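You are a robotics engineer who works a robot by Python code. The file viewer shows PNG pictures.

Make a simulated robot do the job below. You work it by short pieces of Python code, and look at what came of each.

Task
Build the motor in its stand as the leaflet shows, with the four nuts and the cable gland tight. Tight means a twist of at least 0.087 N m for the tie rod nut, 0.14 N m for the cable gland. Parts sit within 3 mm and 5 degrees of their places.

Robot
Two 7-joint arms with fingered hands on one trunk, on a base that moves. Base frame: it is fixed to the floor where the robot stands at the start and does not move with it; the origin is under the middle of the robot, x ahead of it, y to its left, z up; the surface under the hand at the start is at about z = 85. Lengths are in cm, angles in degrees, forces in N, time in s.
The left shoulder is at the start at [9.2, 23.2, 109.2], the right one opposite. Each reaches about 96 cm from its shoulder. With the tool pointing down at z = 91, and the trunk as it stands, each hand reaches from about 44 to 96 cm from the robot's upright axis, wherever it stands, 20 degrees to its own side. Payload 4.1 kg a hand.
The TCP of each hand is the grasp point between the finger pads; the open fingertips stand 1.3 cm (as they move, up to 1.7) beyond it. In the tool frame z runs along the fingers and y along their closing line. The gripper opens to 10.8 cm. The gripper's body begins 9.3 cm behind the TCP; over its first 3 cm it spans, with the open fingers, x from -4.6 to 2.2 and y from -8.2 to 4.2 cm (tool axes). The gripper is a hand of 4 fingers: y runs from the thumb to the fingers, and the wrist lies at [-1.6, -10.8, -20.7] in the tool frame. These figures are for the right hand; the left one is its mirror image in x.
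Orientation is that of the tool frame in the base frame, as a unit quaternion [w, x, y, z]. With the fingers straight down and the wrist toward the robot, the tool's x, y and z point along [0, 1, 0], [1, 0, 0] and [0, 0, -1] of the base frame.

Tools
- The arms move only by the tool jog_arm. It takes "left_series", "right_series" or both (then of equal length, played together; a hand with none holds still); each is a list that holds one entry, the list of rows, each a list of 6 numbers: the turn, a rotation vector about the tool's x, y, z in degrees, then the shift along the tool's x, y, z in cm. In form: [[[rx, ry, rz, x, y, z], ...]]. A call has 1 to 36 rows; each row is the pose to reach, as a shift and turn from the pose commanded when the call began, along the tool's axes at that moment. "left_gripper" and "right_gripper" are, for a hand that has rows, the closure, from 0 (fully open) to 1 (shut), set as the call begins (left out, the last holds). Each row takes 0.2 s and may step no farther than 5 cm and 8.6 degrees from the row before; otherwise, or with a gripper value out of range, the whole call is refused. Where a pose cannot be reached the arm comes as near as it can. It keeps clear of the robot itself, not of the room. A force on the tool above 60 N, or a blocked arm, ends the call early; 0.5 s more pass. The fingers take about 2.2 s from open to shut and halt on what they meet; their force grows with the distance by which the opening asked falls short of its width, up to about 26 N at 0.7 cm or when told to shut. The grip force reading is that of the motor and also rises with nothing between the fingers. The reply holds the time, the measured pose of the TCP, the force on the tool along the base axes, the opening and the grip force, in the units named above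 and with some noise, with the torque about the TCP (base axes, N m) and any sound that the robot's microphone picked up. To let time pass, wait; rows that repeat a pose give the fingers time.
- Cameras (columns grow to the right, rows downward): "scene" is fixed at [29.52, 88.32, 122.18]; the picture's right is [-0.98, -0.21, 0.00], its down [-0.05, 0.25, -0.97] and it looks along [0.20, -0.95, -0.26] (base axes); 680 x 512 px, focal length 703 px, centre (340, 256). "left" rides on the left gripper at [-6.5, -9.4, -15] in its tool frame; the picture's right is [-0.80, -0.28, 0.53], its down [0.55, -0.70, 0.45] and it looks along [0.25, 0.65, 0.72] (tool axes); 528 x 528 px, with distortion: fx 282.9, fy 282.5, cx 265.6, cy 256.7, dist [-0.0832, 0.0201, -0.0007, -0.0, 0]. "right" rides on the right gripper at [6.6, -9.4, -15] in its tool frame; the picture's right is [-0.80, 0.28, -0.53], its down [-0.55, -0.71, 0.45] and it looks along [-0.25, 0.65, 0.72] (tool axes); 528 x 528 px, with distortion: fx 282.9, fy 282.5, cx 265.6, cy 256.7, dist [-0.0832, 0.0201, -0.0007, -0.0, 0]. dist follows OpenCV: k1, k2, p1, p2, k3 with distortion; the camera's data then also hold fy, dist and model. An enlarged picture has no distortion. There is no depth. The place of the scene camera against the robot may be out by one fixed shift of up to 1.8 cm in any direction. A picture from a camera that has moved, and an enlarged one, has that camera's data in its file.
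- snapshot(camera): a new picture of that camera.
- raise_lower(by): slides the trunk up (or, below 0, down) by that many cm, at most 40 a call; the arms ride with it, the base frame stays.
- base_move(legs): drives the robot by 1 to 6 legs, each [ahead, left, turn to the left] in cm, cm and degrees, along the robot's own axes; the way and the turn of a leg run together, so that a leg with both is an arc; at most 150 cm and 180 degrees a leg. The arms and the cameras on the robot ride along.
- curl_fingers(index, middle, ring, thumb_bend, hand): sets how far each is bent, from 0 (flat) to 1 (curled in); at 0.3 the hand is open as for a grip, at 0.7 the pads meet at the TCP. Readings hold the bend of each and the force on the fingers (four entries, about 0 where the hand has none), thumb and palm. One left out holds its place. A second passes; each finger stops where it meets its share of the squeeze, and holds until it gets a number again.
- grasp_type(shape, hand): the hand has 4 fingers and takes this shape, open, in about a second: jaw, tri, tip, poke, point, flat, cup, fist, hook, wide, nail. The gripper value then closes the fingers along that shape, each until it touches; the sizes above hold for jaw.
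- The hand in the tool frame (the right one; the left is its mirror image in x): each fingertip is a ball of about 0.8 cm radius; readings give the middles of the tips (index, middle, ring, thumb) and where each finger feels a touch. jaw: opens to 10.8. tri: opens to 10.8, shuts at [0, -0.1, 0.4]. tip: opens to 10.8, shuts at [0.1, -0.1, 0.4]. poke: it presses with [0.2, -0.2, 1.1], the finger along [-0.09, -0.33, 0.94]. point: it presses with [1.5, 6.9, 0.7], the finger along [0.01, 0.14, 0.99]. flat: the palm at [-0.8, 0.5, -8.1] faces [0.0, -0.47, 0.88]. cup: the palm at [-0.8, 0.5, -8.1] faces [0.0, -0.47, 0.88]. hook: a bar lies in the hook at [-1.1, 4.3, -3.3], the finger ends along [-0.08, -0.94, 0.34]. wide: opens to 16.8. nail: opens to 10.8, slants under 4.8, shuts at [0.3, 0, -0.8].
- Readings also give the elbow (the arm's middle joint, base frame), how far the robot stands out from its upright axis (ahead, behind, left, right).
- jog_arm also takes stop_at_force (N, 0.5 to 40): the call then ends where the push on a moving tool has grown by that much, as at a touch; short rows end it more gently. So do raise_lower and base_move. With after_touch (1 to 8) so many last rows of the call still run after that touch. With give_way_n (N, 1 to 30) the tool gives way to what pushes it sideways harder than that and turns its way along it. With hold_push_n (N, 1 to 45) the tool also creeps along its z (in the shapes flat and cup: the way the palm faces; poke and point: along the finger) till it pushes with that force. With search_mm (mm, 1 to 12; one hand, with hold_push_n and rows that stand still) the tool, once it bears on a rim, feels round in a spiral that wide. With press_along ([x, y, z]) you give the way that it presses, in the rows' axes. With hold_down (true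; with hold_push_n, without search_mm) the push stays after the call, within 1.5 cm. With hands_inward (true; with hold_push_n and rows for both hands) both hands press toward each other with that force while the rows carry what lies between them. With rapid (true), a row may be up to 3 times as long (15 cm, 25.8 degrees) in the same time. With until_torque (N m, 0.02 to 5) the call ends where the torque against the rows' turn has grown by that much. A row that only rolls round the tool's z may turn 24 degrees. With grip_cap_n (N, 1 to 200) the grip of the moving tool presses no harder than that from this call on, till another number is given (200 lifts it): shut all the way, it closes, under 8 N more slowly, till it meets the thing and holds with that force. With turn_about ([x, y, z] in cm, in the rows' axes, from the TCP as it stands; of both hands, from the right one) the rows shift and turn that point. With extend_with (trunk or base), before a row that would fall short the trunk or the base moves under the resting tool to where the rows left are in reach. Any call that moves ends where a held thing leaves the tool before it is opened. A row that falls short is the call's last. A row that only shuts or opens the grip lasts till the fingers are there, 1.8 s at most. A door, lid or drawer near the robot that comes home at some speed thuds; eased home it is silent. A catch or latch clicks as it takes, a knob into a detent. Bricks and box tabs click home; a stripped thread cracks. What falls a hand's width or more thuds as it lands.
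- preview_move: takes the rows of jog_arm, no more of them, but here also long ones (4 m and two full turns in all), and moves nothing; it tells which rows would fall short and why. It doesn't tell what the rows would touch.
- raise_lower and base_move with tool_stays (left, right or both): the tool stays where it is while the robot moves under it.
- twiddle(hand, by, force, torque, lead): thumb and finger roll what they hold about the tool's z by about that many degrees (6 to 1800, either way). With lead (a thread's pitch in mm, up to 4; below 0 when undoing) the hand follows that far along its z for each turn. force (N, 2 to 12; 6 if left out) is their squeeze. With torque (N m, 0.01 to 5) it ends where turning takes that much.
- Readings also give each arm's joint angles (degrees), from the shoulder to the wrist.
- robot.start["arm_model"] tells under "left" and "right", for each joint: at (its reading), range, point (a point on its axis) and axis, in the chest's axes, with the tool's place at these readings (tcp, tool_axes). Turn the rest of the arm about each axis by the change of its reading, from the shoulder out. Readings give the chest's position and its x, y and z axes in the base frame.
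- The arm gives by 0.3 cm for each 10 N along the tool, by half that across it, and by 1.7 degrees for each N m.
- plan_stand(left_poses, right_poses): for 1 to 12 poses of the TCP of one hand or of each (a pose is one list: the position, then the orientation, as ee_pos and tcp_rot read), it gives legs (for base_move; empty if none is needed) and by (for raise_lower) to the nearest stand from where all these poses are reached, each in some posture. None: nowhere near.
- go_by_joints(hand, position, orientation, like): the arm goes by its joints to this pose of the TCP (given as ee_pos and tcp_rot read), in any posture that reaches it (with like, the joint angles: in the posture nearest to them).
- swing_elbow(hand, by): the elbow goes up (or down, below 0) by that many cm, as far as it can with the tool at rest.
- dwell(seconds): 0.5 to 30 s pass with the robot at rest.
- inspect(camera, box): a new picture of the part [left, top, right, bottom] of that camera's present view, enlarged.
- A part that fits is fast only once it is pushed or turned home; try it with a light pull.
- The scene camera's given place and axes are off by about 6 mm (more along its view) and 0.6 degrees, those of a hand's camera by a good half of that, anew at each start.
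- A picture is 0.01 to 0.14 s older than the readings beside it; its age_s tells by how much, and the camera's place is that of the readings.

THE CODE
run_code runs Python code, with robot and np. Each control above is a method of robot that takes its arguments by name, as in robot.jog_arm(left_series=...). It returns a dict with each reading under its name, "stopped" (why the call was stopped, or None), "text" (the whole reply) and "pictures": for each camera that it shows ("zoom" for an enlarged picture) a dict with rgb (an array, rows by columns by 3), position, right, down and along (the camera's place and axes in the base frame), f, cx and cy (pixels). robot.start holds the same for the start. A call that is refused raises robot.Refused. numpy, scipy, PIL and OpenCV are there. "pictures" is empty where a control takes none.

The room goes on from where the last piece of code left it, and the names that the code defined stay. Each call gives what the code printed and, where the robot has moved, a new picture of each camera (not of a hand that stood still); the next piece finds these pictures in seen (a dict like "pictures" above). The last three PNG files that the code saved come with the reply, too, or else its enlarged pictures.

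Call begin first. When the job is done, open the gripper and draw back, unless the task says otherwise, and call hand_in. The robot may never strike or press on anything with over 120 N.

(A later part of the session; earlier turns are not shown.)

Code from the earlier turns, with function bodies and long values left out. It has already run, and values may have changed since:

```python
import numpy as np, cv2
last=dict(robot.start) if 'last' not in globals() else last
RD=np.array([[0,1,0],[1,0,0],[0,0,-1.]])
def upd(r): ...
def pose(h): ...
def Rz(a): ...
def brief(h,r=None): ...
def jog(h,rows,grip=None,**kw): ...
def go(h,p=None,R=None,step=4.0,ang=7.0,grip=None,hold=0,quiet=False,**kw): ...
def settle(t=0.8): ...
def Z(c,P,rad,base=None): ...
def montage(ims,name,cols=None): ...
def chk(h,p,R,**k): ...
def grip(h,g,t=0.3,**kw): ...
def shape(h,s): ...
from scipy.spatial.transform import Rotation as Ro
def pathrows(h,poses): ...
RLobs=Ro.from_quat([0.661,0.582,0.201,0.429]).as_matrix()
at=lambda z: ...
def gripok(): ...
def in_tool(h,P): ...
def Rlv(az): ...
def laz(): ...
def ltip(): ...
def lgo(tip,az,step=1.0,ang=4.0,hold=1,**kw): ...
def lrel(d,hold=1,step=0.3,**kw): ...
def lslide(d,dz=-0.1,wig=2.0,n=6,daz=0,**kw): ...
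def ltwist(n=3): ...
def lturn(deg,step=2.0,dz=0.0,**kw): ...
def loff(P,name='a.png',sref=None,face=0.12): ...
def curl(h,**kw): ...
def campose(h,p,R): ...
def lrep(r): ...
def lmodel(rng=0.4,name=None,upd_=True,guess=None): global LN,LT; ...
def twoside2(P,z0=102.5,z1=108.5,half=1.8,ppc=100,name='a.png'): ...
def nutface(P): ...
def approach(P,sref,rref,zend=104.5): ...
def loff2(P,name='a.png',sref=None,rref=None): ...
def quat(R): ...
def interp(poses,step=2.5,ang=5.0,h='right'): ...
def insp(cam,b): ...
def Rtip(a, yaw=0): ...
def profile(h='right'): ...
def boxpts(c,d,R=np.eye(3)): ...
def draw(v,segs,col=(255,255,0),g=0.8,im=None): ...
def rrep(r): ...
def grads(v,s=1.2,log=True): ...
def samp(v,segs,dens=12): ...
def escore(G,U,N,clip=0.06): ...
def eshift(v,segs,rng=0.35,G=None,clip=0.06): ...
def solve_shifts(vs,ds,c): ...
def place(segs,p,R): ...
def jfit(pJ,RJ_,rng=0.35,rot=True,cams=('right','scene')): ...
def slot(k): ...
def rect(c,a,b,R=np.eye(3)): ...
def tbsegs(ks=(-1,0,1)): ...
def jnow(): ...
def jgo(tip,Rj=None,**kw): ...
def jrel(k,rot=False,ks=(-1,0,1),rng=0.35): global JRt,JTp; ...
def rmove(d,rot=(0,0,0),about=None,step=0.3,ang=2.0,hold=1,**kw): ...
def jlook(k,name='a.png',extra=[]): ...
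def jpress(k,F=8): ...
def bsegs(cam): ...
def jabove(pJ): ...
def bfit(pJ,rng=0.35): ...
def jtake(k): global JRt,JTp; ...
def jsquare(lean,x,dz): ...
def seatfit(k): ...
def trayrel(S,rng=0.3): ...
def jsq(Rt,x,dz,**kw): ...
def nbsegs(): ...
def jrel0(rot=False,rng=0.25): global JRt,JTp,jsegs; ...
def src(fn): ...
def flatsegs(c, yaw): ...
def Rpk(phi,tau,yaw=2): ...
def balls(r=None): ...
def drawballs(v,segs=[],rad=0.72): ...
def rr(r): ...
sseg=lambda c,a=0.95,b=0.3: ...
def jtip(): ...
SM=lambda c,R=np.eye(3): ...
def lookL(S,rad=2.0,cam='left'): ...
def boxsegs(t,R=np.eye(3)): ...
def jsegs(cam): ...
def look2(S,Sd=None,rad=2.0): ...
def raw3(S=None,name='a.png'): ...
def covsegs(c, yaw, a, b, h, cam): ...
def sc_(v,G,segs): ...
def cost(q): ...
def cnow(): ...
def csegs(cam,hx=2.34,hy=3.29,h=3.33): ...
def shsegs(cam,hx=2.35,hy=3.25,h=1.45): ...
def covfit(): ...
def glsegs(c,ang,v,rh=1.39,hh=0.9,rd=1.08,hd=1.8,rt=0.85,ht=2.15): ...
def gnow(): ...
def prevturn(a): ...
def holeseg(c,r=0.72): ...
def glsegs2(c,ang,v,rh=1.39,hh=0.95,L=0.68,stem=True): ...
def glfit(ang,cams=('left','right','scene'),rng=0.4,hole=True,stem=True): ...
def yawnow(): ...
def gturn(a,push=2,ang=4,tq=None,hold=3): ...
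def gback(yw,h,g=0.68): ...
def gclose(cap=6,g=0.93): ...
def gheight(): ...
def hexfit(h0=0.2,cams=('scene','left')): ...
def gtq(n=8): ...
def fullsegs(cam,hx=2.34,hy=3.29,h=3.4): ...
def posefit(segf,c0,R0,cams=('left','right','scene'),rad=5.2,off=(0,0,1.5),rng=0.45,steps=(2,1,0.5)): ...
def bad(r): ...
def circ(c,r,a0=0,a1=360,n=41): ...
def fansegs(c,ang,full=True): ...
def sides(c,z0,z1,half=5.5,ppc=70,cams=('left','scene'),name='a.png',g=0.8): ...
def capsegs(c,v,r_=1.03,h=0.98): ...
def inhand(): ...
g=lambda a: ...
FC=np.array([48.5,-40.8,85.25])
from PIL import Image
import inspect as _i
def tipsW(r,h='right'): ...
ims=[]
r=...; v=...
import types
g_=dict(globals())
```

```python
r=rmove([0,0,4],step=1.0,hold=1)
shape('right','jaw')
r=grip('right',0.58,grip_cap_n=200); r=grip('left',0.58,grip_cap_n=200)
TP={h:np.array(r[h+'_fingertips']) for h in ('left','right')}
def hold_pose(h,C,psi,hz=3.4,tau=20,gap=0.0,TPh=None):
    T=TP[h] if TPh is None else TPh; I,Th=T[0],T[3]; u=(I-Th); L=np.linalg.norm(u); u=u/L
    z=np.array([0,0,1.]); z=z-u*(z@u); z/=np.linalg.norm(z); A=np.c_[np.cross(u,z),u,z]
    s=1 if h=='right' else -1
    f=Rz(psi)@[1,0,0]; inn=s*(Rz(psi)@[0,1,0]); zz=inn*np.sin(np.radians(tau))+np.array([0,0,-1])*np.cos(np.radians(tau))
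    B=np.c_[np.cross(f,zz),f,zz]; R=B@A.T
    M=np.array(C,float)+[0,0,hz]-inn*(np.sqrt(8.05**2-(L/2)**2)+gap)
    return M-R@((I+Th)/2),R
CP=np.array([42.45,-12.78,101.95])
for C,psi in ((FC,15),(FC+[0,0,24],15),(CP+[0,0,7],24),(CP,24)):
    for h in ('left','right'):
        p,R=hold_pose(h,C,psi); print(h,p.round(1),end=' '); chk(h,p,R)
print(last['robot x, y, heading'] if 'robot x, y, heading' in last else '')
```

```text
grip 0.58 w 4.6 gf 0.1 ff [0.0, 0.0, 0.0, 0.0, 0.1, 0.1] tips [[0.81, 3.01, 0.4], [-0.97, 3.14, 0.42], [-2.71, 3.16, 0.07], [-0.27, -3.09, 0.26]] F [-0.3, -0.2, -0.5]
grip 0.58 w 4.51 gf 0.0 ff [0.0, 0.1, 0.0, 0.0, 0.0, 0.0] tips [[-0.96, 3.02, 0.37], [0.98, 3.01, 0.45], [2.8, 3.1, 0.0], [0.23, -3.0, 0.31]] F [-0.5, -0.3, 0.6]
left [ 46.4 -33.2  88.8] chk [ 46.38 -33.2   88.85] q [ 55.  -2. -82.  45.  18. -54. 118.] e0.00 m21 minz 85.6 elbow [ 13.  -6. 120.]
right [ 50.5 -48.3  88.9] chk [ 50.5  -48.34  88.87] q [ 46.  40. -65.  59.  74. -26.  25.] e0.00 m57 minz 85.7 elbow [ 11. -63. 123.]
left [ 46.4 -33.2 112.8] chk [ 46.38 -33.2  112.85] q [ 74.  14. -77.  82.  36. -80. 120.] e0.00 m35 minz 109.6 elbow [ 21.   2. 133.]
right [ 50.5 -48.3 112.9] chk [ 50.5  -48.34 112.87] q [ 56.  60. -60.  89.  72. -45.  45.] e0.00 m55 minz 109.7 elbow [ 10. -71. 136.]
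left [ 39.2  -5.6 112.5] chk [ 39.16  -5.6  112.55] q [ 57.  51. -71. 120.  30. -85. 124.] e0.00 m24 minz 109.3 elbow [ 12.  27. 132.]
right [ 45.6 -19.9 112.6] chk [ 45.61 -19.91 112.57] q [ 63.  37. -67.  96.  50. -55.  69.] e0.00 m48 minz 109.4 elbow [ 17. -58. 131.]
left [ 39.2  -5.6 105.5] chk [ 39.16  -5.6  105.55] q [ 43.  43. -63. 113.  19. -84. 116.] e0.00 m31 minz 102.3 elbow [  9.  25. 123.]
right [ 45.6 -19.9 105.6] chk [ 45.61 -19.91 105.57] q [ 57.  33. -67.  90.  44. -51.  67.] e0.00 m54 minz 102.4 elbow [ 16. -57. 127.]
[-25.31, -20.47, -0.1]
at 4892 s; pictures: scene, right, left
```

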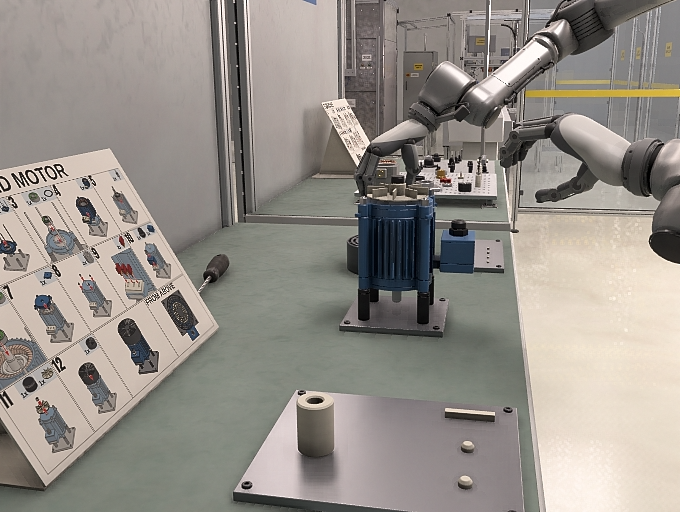

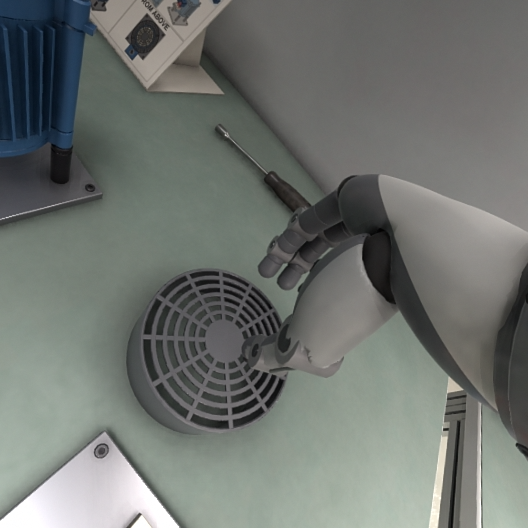

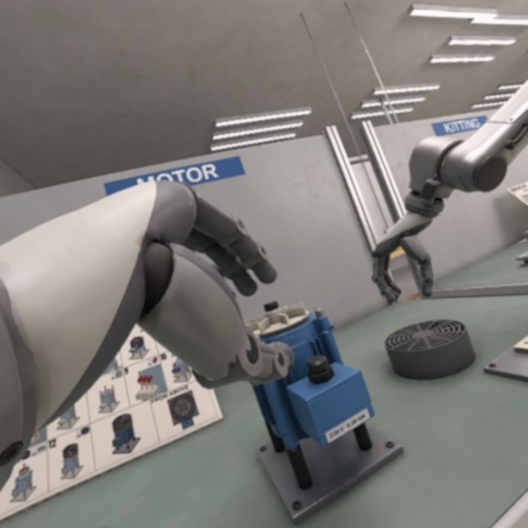

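```python
def fcsegs(c,ang,v,R=np.eye(3),h=5.25,spokes=True,bottom=True):
    c=np.array(c,float); cp=R.T@(np.array(v['position'])-c); az=np.degrees(np.arctan2(cp[1],cp[0])); d=np.hypot(cp[0],cp[1]); hw=np.degrees(np.arccos(min(1,7.25/d))) if d>7.3 else 0
    S=[circ([0,0,h],7.25,0,360,n=73)]
    if hw>8 and bottom:
        S.append(circ([0,0,0],7.25,az-hw,az+hw))
        for s in (-1,1):
            a=np.radians(az+s*hw); S.append(np.array([[7.25*np.cos(a),7.25*np.sin(a),z] for z in np.linspace(0.2,h-0.2,8)]))
    if spokes:
        for k in range(12):
            a=np.radians(ang+30*k); S.append(np.array([[r_*np.cos(a),r_*np.sin(a),h] for r_ in np.linspace(2.2,6.8,8)]))
    return [c+s@R.T for s in S]
ims=[]
for cm in ('right','left','scene'):
    v=Z(cm,FC+[0,0,3],9.5); S=fcsegs(FC,-8.4,v,spokes=False); d,sc=eshift(v,S,0.6); print(cm,d.round(2),round(sc,3))
    ims.append(draw(v,[s+d for s in fcsegs(FC,-8.4,v)],g=0.7))
montage(ims[:2],'a.png',2)
```

```text
right [-0.04  0.07 -0.04] 0.203
left [ 0.08  0.21 -0.11] 0.241
scene [ 0.12  0.09 -0.23] 0.164
at 4892 s; pictures: a.png
```

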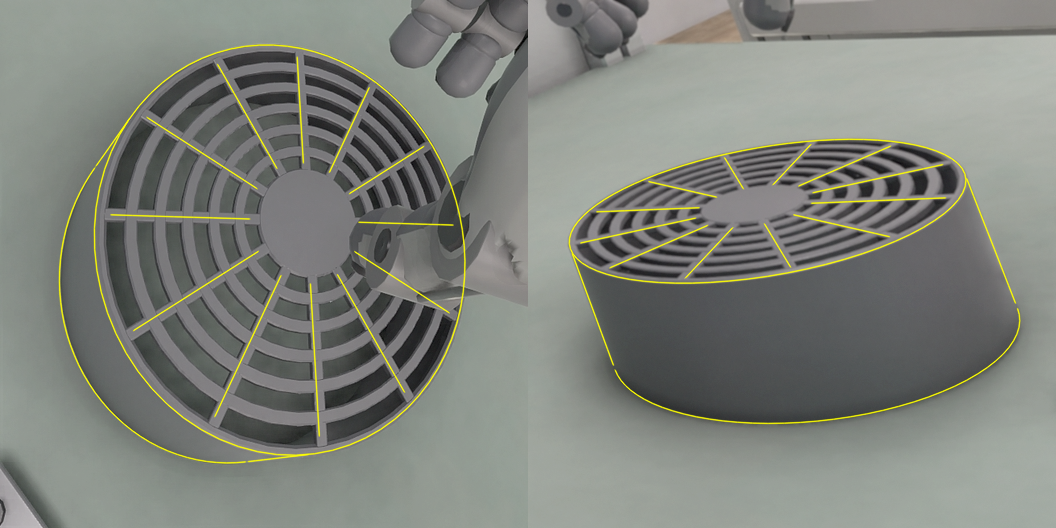

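```python
FC=np.array([48.5,-40.72,85.25]); PS=15
pr,Rr_=hold_pose('right',FC,PS,gap=1.3); pl,Rl_=hold_pose('left',FC,PS,gap=1.3)
r=go('right',pr+[0,0,10],Rr_)
r=go('right',pr+[0,0,3],Rr_,step=2,stop_at_force=4)
p0,R0=pose('left')
way=[(np.array([26,-7,118.]),R0),(np.array([38,-20,118.]),Rl_),(pl+[0,0,25],Rl_),(pl+[0,0,10],Rl_)]
P=interp(way,step=4,ang=7,h='left'); print(len(P))
pv_=robot.preview_move(left_series=[pathrows('left',P[:36])]); print(pv_['text'][:900])
```

```text
right p [ 51.25 -49.39  98.82] z [-0.07  0.34 -0.94] y [ 1.    0.09 -0.04] F [-0.3, 0.2, -0.5] T [0.01, -0.03, 0.01] w 4.6 gf 0.0 ff [0.0, 0.0, 0.0, 0.1, 0.0, 0.1] stop: None
right p [ 50.84 -49.57  91.96] z [-0.07  0.33 -0.94] y [ 1.    0.09 -0.04] F [0.4, -0.2, -0.1] T [-0.03, -0.01, 0.0] w 4.6 gf 0.0 ff [0.0, 0.0, 0.0, 0.0, 0.0, 0.0] stop: None
21
every row is in reach
left fingertips at the last pose, as now bent (base frame): [[49.1, -31.4, 98.4], [48.3, -29.8, 97.7], [47.6, -28.1, 97.5], [43.2, -33.0, 98.4]]
at 4897 s; pictures: scene, right
```

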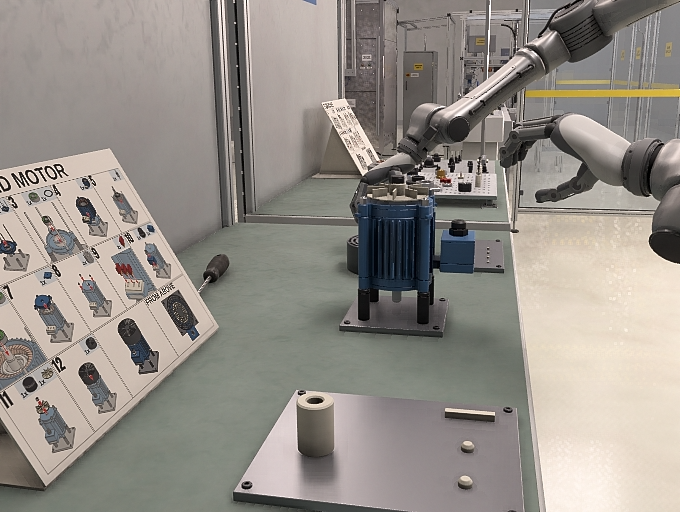

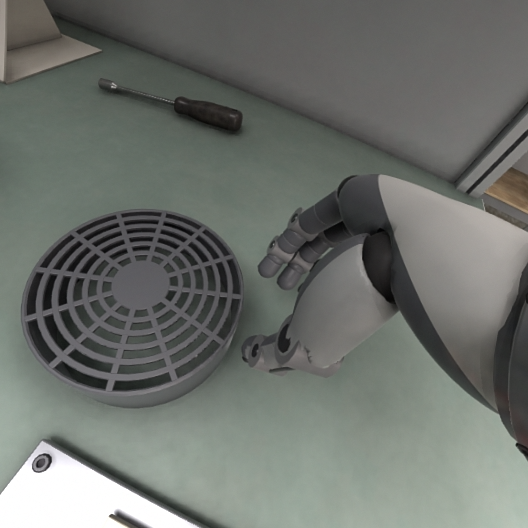

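```python
r=jog('left',pathrows('left',P)); brief('left',r); print(r['left_joint angles'],r['left_elbow'],r['stopped'])
```

```text
left p [ 45.92 -31.77  98.59] z [ 0.1  -0.32 -0.94] y [ 0.9   0.43 -0.05] F [0.5, 0.0, -0.4] T [0.02, 0.02, -0.01] w 4.52 gf 0.0 ff [0.0, 0.1, 0.0, 0.1, 0.1, 0.0] stop: None
[61.2, 10.4, -80.6, 71.7, 23.2, -69.5, 120.1] [17.04, 1.34, 124.17] None
at 4902 s; pictures: scene, left
```

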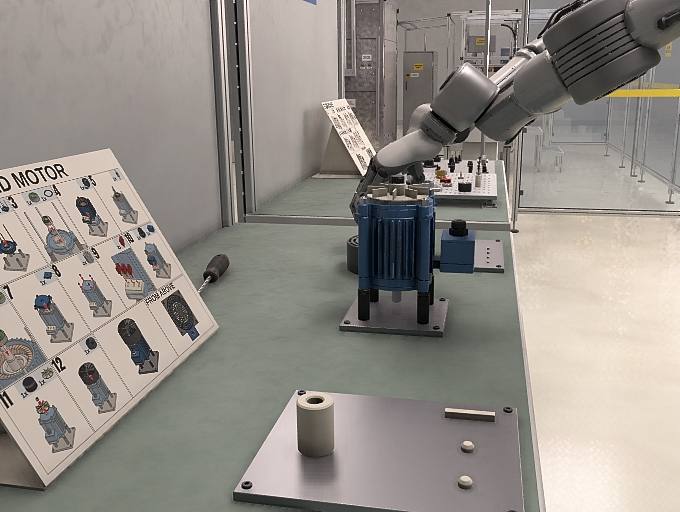

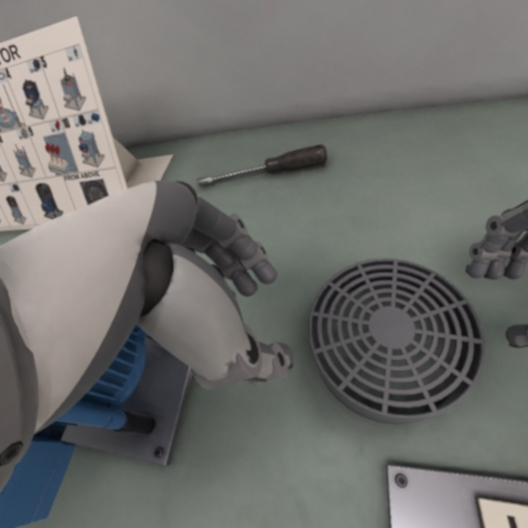

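```python
r=go('left',pl+[0,0,4],Rl_,step=1.5,stop_at_force=4)
v=Z('scene',[36,-22,103],16); Image.fromarray(v['rgb']).save('b.png')
print(r['left_elbow'], pose('left')[0]+pose('left')[1]@[1.6,-10.8,-20.7])
```

```text
left p [ 46.11 -31.76  92.76] z [ 0.1  -0.33 -0.94] y [ 0.9   0.43 -0.06] F [-0.2, -0.4, -0.3] T [0.03, -0.02, 0.02] w 4.52 gf 0.1 ff [0.1, 0.1, 0.0, 0.0, 0.1, 0.0] stop: None
[15.47, -0.46, 121.86] [ 33.65 -28.27 112.26]
at 4905 s; pictures: scene, left, b.png
```

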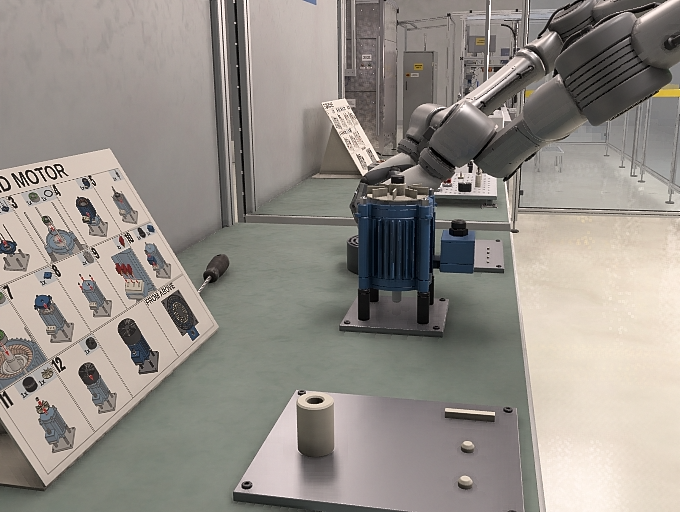

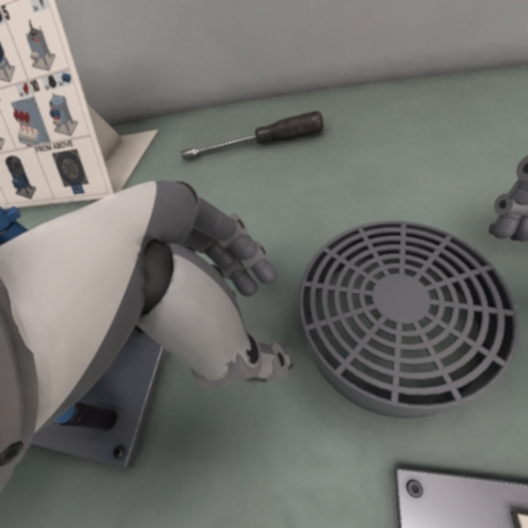

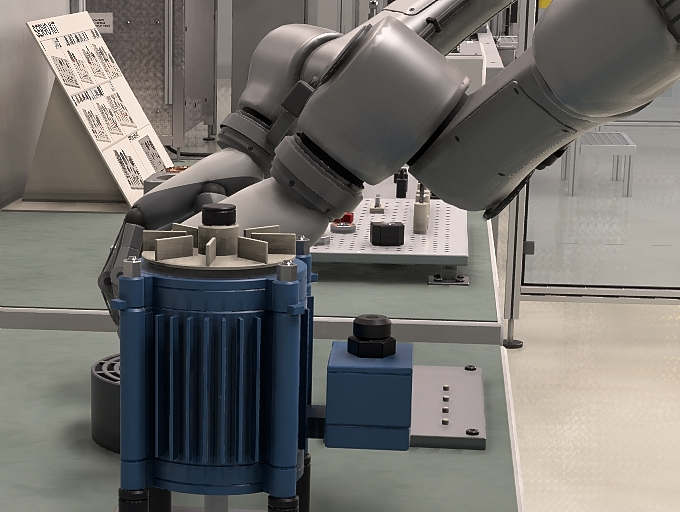

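```python
r=go('left',pl,Rl_,step=1.0,stop_at_force=4)
r=go('right',pr,Rr_,step=1.0,stop_at_force=4)
def both(dl,dr,rot=(0,0,0),about=None,step=0.3,ang=2.0,hold=1,**kw):
    """base-frame relative moves; rot about base point 'about' for both hands"""
    dl=np.array(dl,float); dr=np.array(dr,float); rot=np.array(rot,float)
    N=int(max(1,np.ceil(max(np.linalg.norm(dl),np.linalg.norm(dr))/step),np.ceil(np.linalg.norm(rot)/ang)))
    S={}
    for h,d in (('left',dl),('right',dr)):
        p,R=pose(h); rows=[]
        for i in range(1,N+1):
            Q=Ro.from_rotvec(np.radians(rot)*i/N).as_matrix(); e=d*i/N
            if about is not None: e=e+(Q-np.eye(3))@(p-np.array(about))
            rows.append([float(a) for a in np.r_[R.T@rot*i/N,R.T@e]])
        S[h]=rows+[rows[-1]]*hold
    r=robot.jog_arm(left_series=[S['left']],right_series=[S['right']],**kw); upd(r); return r
def rep(r,C=None):
    for h in ('left','right'):
        T=tipsW(r,h); s=''
        if C is not None: s='rad %s h %s'%(np.linalg.norm(T[[0,3],:2]-C[:2],axis=1).round(2),(T[[0,3],2]-C[2]).round(2))
        t=r['text']; k=t.find(h+'_touch')
        print(h,pose(h)[0].round(2),'F',r.get(h+'_mean force',r[h+'_wrist_force']),'ff',r[h+'_finger forces'],s,t[k:].split('\n')[0] if k>=0 else '')
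    print('t',r.get('clock'),r['stopped'],r.get('heard'))
r=settle(0.5); rep(r,FC)
```

```text
left p [ 45.87 -32.07  88.93] z [ 0.1  -0.33 -0.94] y [ 0.9   0.43 -0.06] F [0.5, -0.2, 1.4] T [0.03, 0.01, -0.02] w 4.52 gf 0.1 ff [0.0, 0.0, 0.1, 0.0, 0.0, 0.0] stop: None
right p [ 50.86 -49.41  88.87] z [-0.07  0.33 -0.94] y [ 1.    0.09 -0.04] F [-0.2, -0.8, 0.0] T [0.05, -0.02, 0.0] w 4.6 gf 0.0 ff [0.2, 0.1, 0.0, 0.0, 0.0, 0.0] stop: None
left [ 45.89 -32.03  88.93] F [-0.45, -0.19, -0.06] ff [0.1, 0.0, 0.0, 0.0, 0.0, 0.0] rad [9.08 9.26] h [3.49 3.5 ] 
right [ 50.87 -49.43  88.88] F [-0.24, -0.13, 0.03] ff [0.0, 0.0, 0.0, 0.0, 0.0, 0.0] rad [9.21 9.18] h [3.4  3.42] 
t 4909.8 None None
at 4910 s; pictures: scene, right, left
```

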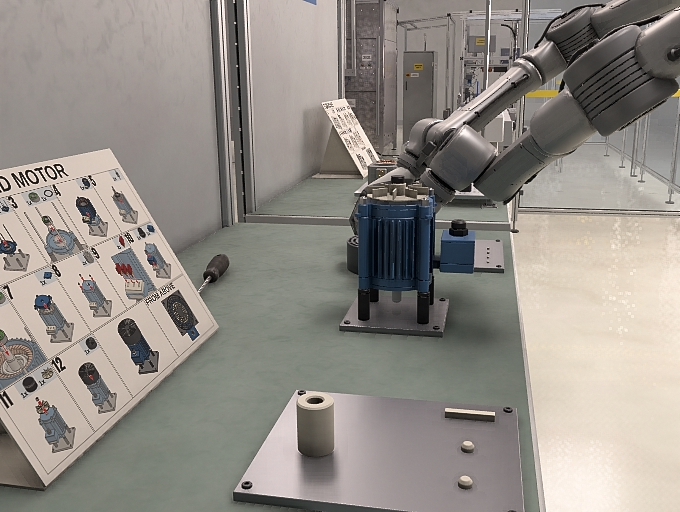

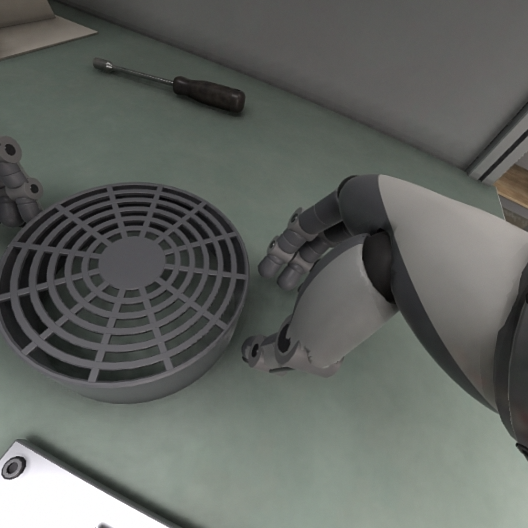

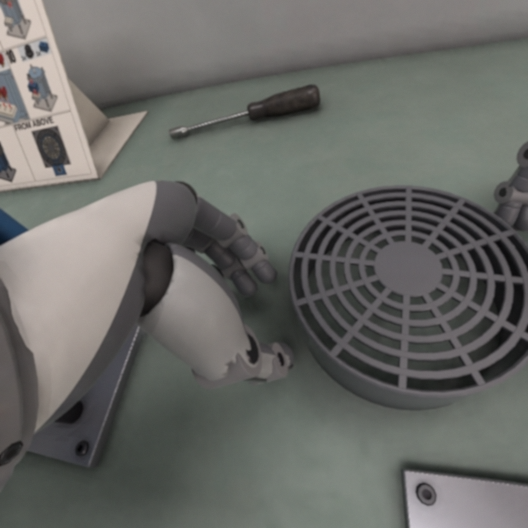

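```python
def inn():
    a=pose('left')[0]-pose('right')[0]; a[2]=0; return a/np.linalg.norm(a)
def sqz(d,hold=3):
    a=inn(); return both(-a*d,a*d,step=0.2,hold=hold)
r=sqz(0.9); rep(r,FC)
for i in range(6):
    r=sqz(0.13); rep(r,FC)
    s=min(sum(r[h+'_finger forces']) for h in ('left','right'))
    if s>5: break
```

```text
left [ 46.23 -32.93  88.95] F [0.11, -0.12, 0.0] ff [0.0, 0.0, 0.1, 0.0, 0.1, 0.1] rad [8.21 8.34] h [3.51 3.52] 
right [ 50.66 -48.86  88.85] F [0.45, -0.37, 0.29] ff [0.0, 0.0, 0.0, 0.0, 0.1, 0.0] rad [8.62 8.63] h [3.38 3.39] 
t 4911.5 None None
left [ 46.27 -33.16  89.03] F [0.02, 0.15, 0.05] ff [0.0, 0.1, 0.0, 0.0, 0.0, 0.0] rad [7.99 8.14] h [3.59 3.6 ] 
right [ 50.56 -48.61  88.87] F [0.01, 0.3, 0.21] ff [0.1, 0.0, 0.1, 0.0, 0.0, 0.1] rad [8.36 8.4 ] h [3.4  3.41] 
t 4913.0 None None
left [ 46.35 -33.17  88.83] F [0.17, -0.14, 0.07] ff [0.0, 0.0, 0.0, 0.1, 0.0, 0.0] rad [7.99 8.08] h [3.39 3.4 ] 
right [ 50.38 -48.59  88.79] F [0.26, 0.25, 0.35] ff [0.3, 0.0, 0.0, 0.0, 0.1, 0.1] rad [8.24 8.4 ] h [3.32 3.33] 
t 4913.9 None None
left [ 46.39 -33.29  88.91] F [-0.18, 0.68, -0.23] ff [0.4, 0.0, 0.1, 0.0, 0.7, 0.0] rad [7.92 7.96] h [3.34 3.47] left_touch: [[-1.45, 2.69, 0.71], -, -, [-0.32, -2.78, 0.47]]
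right [ 50.37 -48.43  88.95] F [0.52, -0.91, -0.47] ff [1.4, 0.0, 0.0, 0.0, 0.1, 0.0] rad [8.14 8.24] h [3.48 3.5 ] right_touch: [[1.41, 2.72, 0.65], -, -, -]
t 4915.1 None None
left [ 46.37 -33.33  88.93] F [-0.97, 2.94, -0.48] ff [1.9, 0.0, 0.0, 0.0, 1.3, 0.1] rad [7.88 7.94] h [3.38 3.49] left_touch: [[-1.32, 2.79, 0.62], -, -, [-0.35, -2.92, 0.49]]
right [ 50.41 -48.36  88.94] F [1.2, -3.0, 0.05] ff [3.0, 0.0, 0.1, 0.1, 0.7, 0.0] rad [7.95 8.15] h [3.44 3.48] right_touch: [[1.29, 2.68, 0.57], -, -, [0.35, -2.74, 0.5]]
t 4916.2 None None
left [ 46.36 -33.37  88.99] F [-1.56, 4.87, -0.21] ff [2.5, 0.0, 0.1, 0.0, 2.7, 0.0] rad [7.84 7.93] h [3.43 3.4 ] left_touch: [[-1.29, 2.82, 0.57], -, -, [-0.42, -2.87, 0.57]]
right [ 50.45 -48.39  88.95] F [1.53, -4.47, -0.02] ff [3.6, 0.0, 0.0, 0.1, 1.7, 0.0] rad [8.18 8.18] h [3.51 3.49] right_touch: [[1.3, 2.73, 0.59], -, -, [0.38, -2.81, 0.47]]
t 4917.2 None None
at 4917 s; pictures: scene, right, left
```

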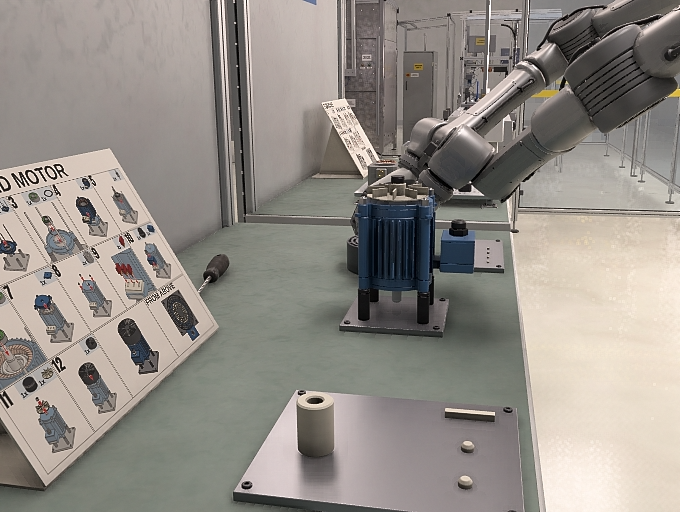

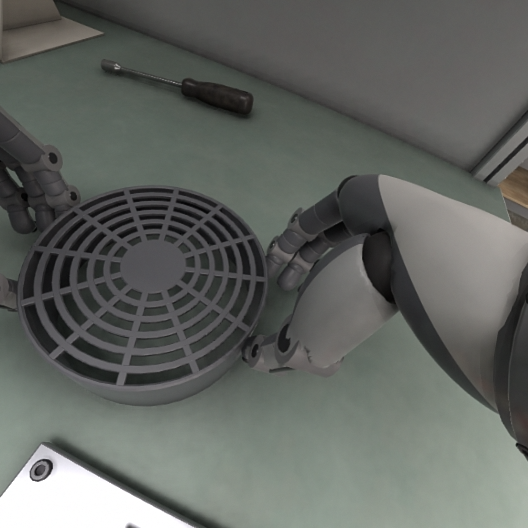

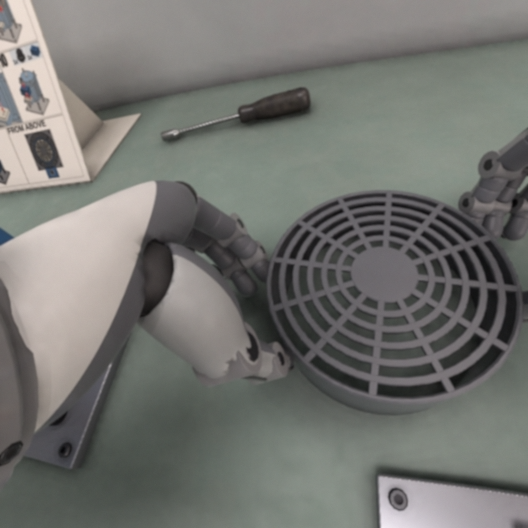

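```python
def carry_in(d,rot=(0,0,0),C=None,step=1.0,ang=2.0,hold=1,F=7,**kw):
    d=np.array(d,float); rot=np.array(rot,float)
    N=int(max(1,np.ceil(np.linalg.norm(d)/step),np.ceil(np.linalg.norm(rot)/ang)))
    pR,RR_=pose('right')
    if C is None: C=(pR+pose('left')[0])/2
    S={}
    for h in ('left','right'):
        R=pose(h)[1]; rows=[[float(a) for a in np.r_[R.T@rot,R.T@d]*i/N] for i in range(1,N+1)]; S[h]=rows+[rows[-1]]*hold
    r=robot.jog_arm(left_series=[S['left']],right_series=[S['right']],hold_push_n=F,hands_inward=True,turn_about=[float(a) for a in RR_.T@(np.array(C)-pR)],**kw); upd(r); return r
r=carry_in([0,0,0],hold=5); rep(r,FC); print(r['text'][:300])
r=carry_in([0,0,1.2],step=0.4,hold=3); rep(r,FC+[0,0,1.2])
def covpose(c0,R0=np.eye(3),ang=-8.4,cams=('left','right','scene'),rng=0.6,name='a.png',steps=(1,0.5)):
    vs=[Z(cm,c0+[0,0,3],9.5) for cm in cams]; Gs=[grads(v) for v in vs]; mid=np.array([0,0,3.])
    def ev(rv):
        R=Ro.from_rotvec(np.radians(rv)).as_matrix()@R0; c=c0+R0@mid-R@mid
        return R,c,[eshift(v,fcsegs(c,ang,v,R,spokes=False),rng,G) for v,G in zip(vs,Gs)]
    rv=np.zeros(3)
    for st in steps:
        for ax in (1,0):
            cand=[rv+np.eye(3)[ax]*k*st for k in (-1,0,1)]; sc=[sum(o[1] for o in ev(c_)[2]) for c_ in cand]; rv=cand[int(np.argmax(sc))]
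    R,c,out=ev(rv); x,rs_=solve_shifts(vs,[o[0] for o in out],c)
    print('pos',(c+x).round(2),'res %.2f'%rs_,'rot',np.degrees(Ro.from_matrix(R).as_rotvec()).round(1),[(o[0].round(2).tolist(),round(o[1],3)) for o in out])
    montage([draw(v,fcsegs(c+o[0],ang,v,R),g=0.7)[:512,:528] if v['rgb'].shape[1]<600 else draw(v,fcsegs(c+o[0],ang,v,R),g=0.7)[:512,76:604] for v,o in zip(vs,out)],name,3)
    covpose.vs=vs; covpose.out=out
    return c+x,R
c1,R1_=covpose(FC+[0,0,1.2],steps=())
r=settle(15); rep(r,FC+[0,0,1.2])
c2,R2_=covpose(FC+[0,0,1.2],steps=())
```

```text
left [ 46.43 -33.49  88.85] F [-2.09, 6.55, -0.35] ff [4.0, 0.1, 0.0, 0.0, 3.2, 0.0] rad [7.77 7.77] h [3.39 3.44] left_touch: [[-1.27, 2.8, 0.6], -, -, [-0.25, -2.97, 0.52]]
right [ 50.44 -48.37  88.96] F [1.85, -6.31, -0.58] ff [4.8, 0.0, 0.1, 0.0, 2.5, 0.0] rad [8.09 8.15] h [3.44 3.49] right_touch: [[1.22, 2.69, 0.64], -, -, [0.28, -2.91, 0.48]]
t 4918.6 None None
clock: 4918.6
left_ee_pos: [46.43, -33.49, 88.85]
left_tcp_rot: [0.13, 0.519, 0.837, -0.114]
left_wrist_force: [-1.5, 7.3, -1.0]
left_mean force: [-2.09, 6.55, -0.35]
left_torque: [0.03, -0.02, 0.02]
left_gripper_width: 4.6
left_grip_force: 0.1
left_shape: jaw
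left_bend: [0.53, 0.53, 0.53, 0.52]
lef
left [ 46.36 -33.44  90.17] F [-2.4, 7.12, -0.45] ff [3.6, 0.0, 0.0, 0.1, 3.7, 0.0] rad [7.76 7.86] h [3.34 3.56] left_touch: [[-1.28, 2.83, 0.6], -, -, [-0.24, -2.91, 0.49]]
right [ 50.34 -48.37  90.18] F [2.45, -6.81, -0.76] ff [5.0, 0.0, 0.1, 0.0, 2.4, 0.0] rad [8.02 8.17] h [3.53 3.51] right_touch: [[1.31, 2.73, 0.6], -, -, [0.42, -2.82, 0.53]]
t 4920.1 None None
pos [ 48.62 -40.73  86.27] res 0.14 rot [0. 0. 0.] [([0.05, 0.11, 0.06], 0.205), ([0.0, -0.16, -0.01], 0.207), ([0.12, 0.06, -0.12], 0.155)]
left [ 46.34 -33.49  90.18] F [-2.15, 7.13, -0.7] ff [4.5, 0.1, 0.0, 0.0, 3.9, 0.1] rad [7.82 7.83] h [3.4  3.58] left_touch: [[-1.27, 2.82, 0.68], -, -, [-0.35, -2.91, 0.51]]
right [ 50.33 -48.41  90.16] F [2.18, -7.13, -0.54] ff [5.0, 0.1, 0.0, 0.0, 3.4, 0.1] rad [7.97 8.21] h [3.41 3.49] right_touch: [[1.27, 2.75, 0.61], -, -, [0.3, -2.86, 0.47]]
t 4935.1 None None
pos [ 48.55 -40.75  86.28] res 0.17 rot [0. 0. 0.] [([0.05, 0.07, 0.06], 0.218), ([-0.08, -0.15, -0.08], 0.209), ([0.03, 0.04, -0.12], 0.155)]
at 4935 s; pictures: scene, right, left, a.png
```

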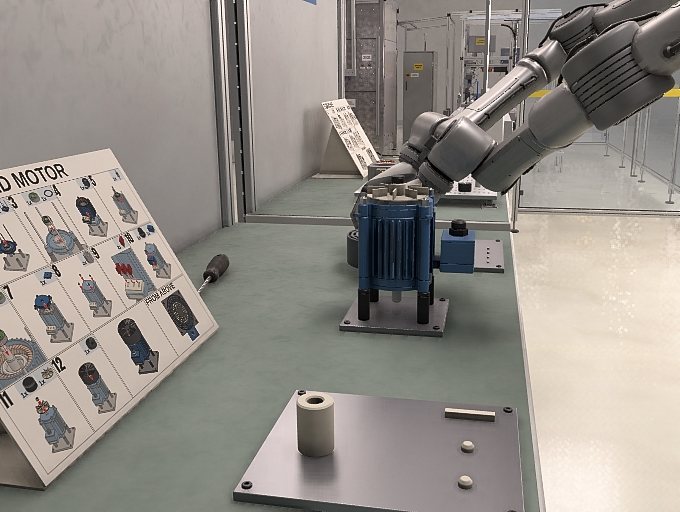

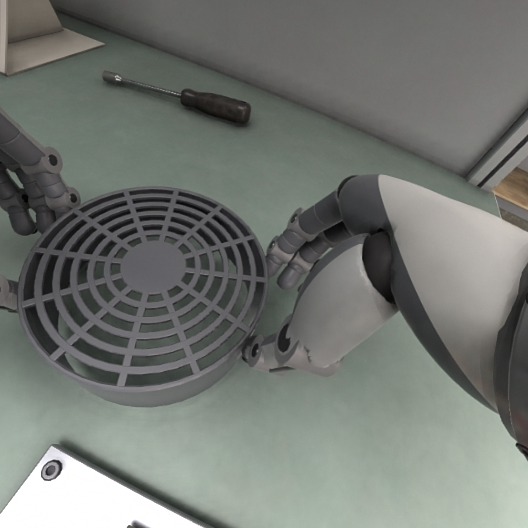

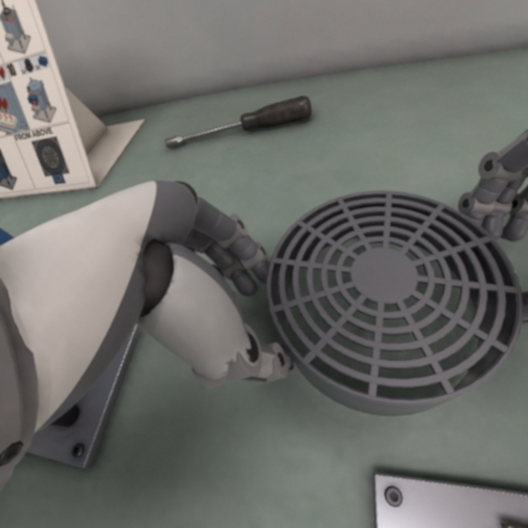

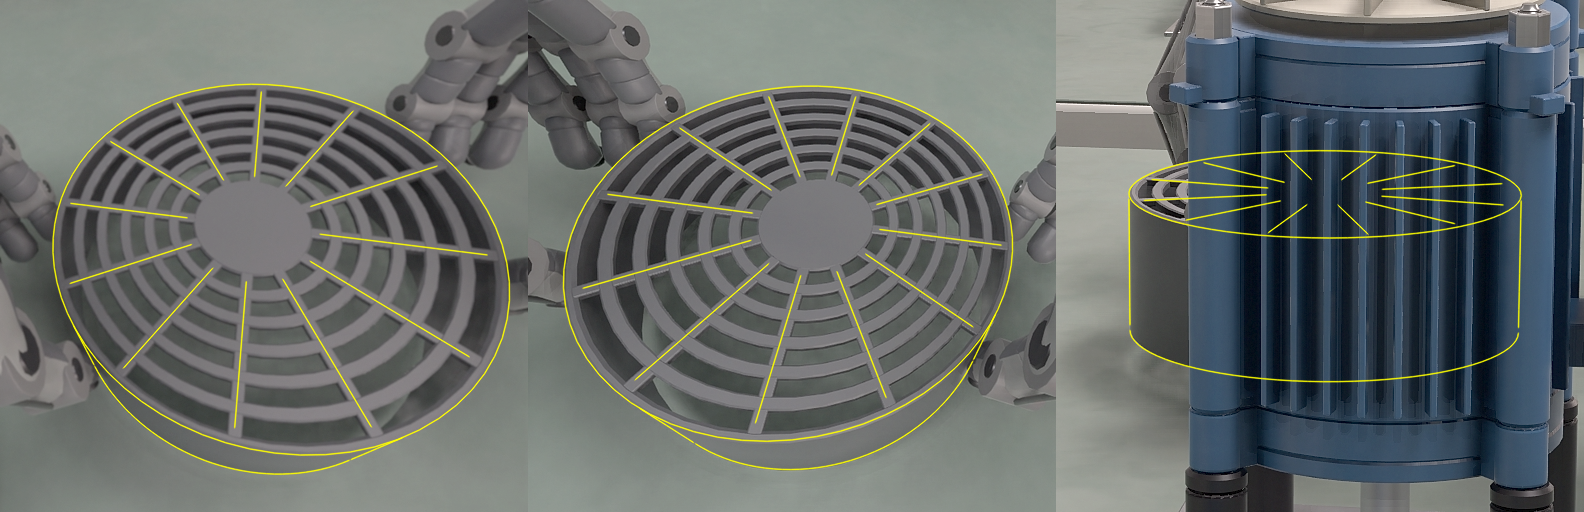

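```python
CC=FC+[0,0,1.2]
def held(r): return min(min(r[h+'_finger forces'][0],r[h+'_finger forces'][4]) for h in ('left','right'))>1.0 and not r['stopped']
for dz in (5,9,9):
    r=carry_in([0,0,dz],step=0.7,hold=2); CC=CC+[0,0,dz]; rep(r,CC)
    if not held(r): break
c1,R1_=covpose(CC)
```

```text
left [ 46.35 -33.41  95.19] F [-2.87, 6.37, -0.09] ff [4.1, 0.0, 0.0, 0.0, 4.1, 0.0] rad [7.83 7.89] h [3.46 3.59] left_touch: [[-1.28, 2.75, 0.6], -, -, [-0.25, -2.84, 0.54]]
right [ 50.33 -48.26  95.07] F [1.88, -6.47, -0.65] ff [5.5, 0.0, 0.1, 0.1, 3.1, 0.0] rad [7.94 8.05] h [3.44 3.4 ] right_touch: [[1.11, 2.66, 0.56], -, -, [0.2, -2.83, 0.47]]
t 4937.3 None None
left [ 46.23 -33.37 104.19] F [-2.83, 7.69, -0.07] ff [3.3, 0.0, 0.1, 0.0, 4.2, 0.0] rad [7.88 8.1 ] h [3.49 3.47] left_touch: [[-1.37, 2.82, 0.65], -, -, [-0.34, -2.79, 0.49]]
right [ 50.42 -48.16 104.25] F [2.74, -7.57, -0.27] ff [5.7, 0.0, 0.1, 0.0, 2.4, 0.0] rad [7.84 7.94] h [3.61 3.58] right_touch: [[1.19, 2.7, 0.54], -, -, [0.38, -2.83, 0.47]]
t 4940.5 None None
left [ 46.42 -33.24 113.17] F [-2.2, 5.95, -0.64] ff [3.2, 0.1, 0.0, 0.0, 4.0, 0.0] rad [8.03 7.94] h [3.49 3.48] left_touch: [[-1.3, 2.76, 0.61], -, -, [-0.3, -2.95, 0.6]]
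right [ 50.32 -48.21 113.27] F [2.25, -6.25, -0.49] ff [5.3, 0.1, 0.0, 0.0, 2.3, 0.0] rad [7.82 8.01] h [3.63 3.6 ] right_touch: [[1.25, 2.83, 0.57], -, -, [0.43, -2.95, 0.5]]
t 4943.7 None None
pos [ 48.61 -40.66 109.05] res 0.13 rot [1. 0. 0.] [([0.0, 0.0, -0.0], 0.223), ([-0.09, -0.05, -0.07], 0.219), ([0.11, 0.13, -0.41], 0.219)]
at 4944 s; pictures: scene, right, left, a.png
```

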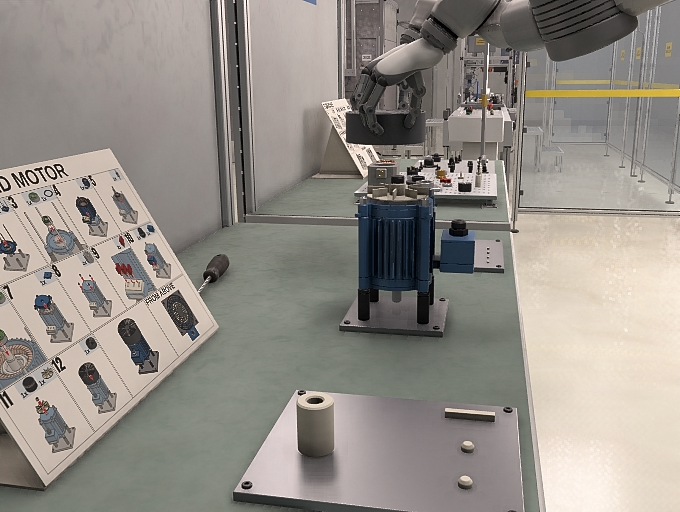

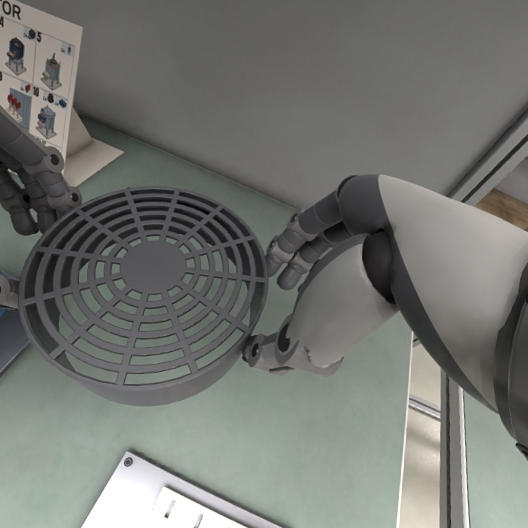

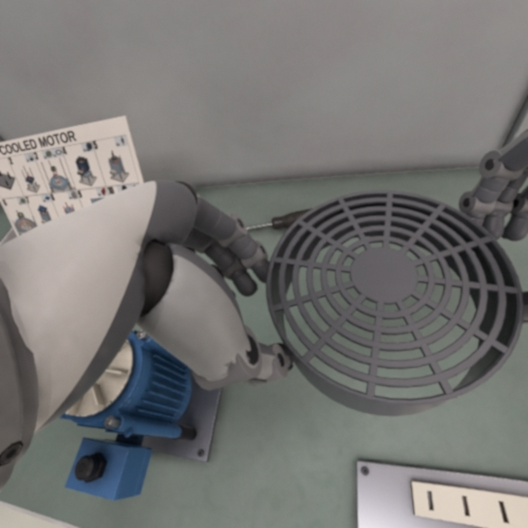

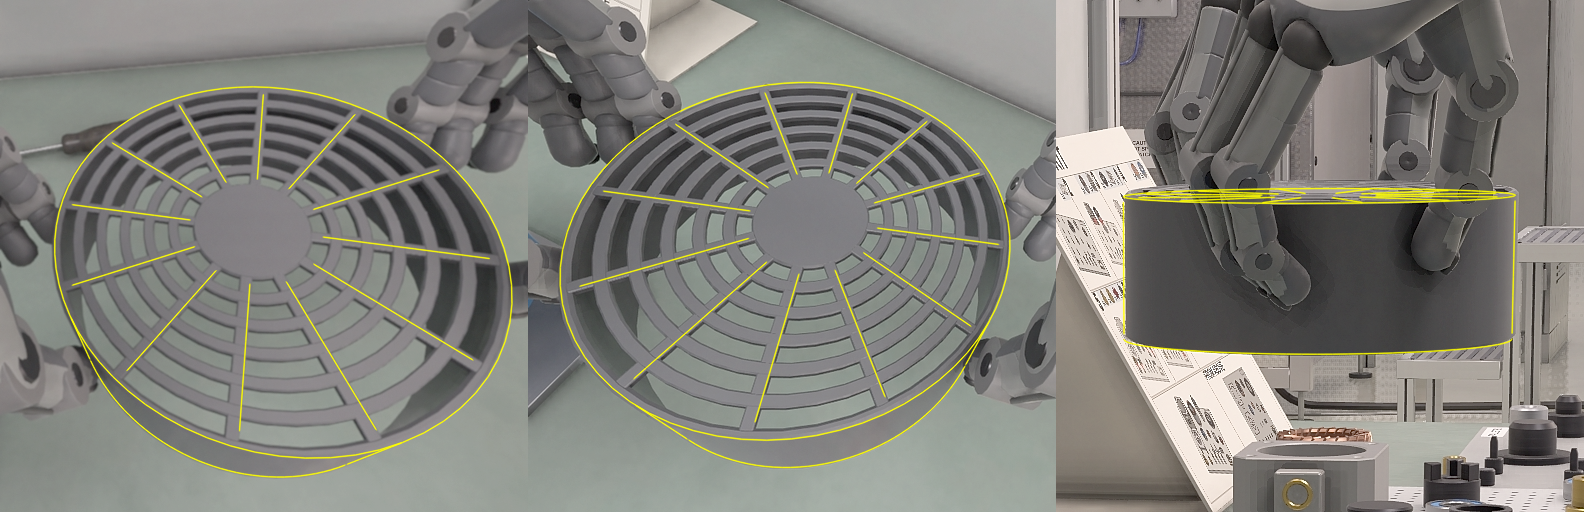

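```python
CC=np.array([48.55,-40.67,109.1]); D=np.array([42.45,-12.78,109.4])-CC
for i in range(3):
    r=carry_in(D/3,rot=(0,0,3.0),C=CC+[0,0,3.5],step=0.7,hold=2); CC=CC+D/3; rep(r,CC)
    if not held(r): break
c1,R1_=covpose(CC,ang=0.6)
```

```text
left [ 43.86 -24.19 113.22] F [-2.86, 5.52, -0.59] ff [2.1, 0.0, 0.1, 0.0, 5.9, 0.1] rad [7.88 7.94] h [3.7 3.8] left_touch: [[-1.32, 2.72, 0.67], -, -, [-0.32, -2.89, 0.52]]
right [ 48.47 -38.76 113.38] F [2.61, -5.43, -0.31] ff [5.2, 0.1, 0.0, 0.1, 3.0, 0.0] rad [7.8  8.03] h [3.97 3.97] right_touch: [[1.15, 2.74, 0.65], -, -, [0.38, -2.97, 0.5]]
t 4947.6 None None
left [ 41.44 -14.93 113.41] F [-2.77, 5.46, -0.3] ff [2.3, 0.0, 0.0, 0.1, 4.2, 0.0] rad [7.88 8.03] h [3.77 3.87] left_touch: [[-1.37, 2.85, 0.64], -, -, [-0.29, -2.88, 0.46]]
right [ 46.8  -29.42 113.5 ] F [2.93, -5.47, -1.01] ff [4.7, 0.1, 0.0, 0.1, 2.4, 0.1] rad [7.84 8.1 ] h [3.99 3.99] right_touch: [[1.19, 2.75, 0.58], -, -, [0.36, -2.93, 0.55]]
t 4951.4 None None
left [ 39.07  -5.83 113.4 ] F [-3.57, 5.48, -1.17] ff [3.0, 0.0, 0.1, 0.1, 4.7, 0.1] rad [7.83 7.99] h [3.76 3.78] left_touch: [[-1.36, 2.8, 0.58], -, -, [-0.27, -2.87, 0.57]]
right [ 45.2  -19.87 113.52] F [3.94, -5.45, -0.64] ff [6.2, 0.0, 0.0, 0.0, 1.7, 0.0] rad [7.61 8.04] h [3.89 3.98] right_touch: [[1.29, 2.69, 0.57], -, -, [0.4, -3.01, 0.48]]
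t 4955.2 None None
pos [ 42.3  -12.81 109.37] res 0.10 rot [0. 0. 0.] [([-0.19, -0.03, -0.13], 0.214), ([-0.08, -0.02, -0.06], 0.211), ([-0.14, -0.03, -0.02], 0.216)]
at 4955 s; pictures: scene, right, left, a.png
```

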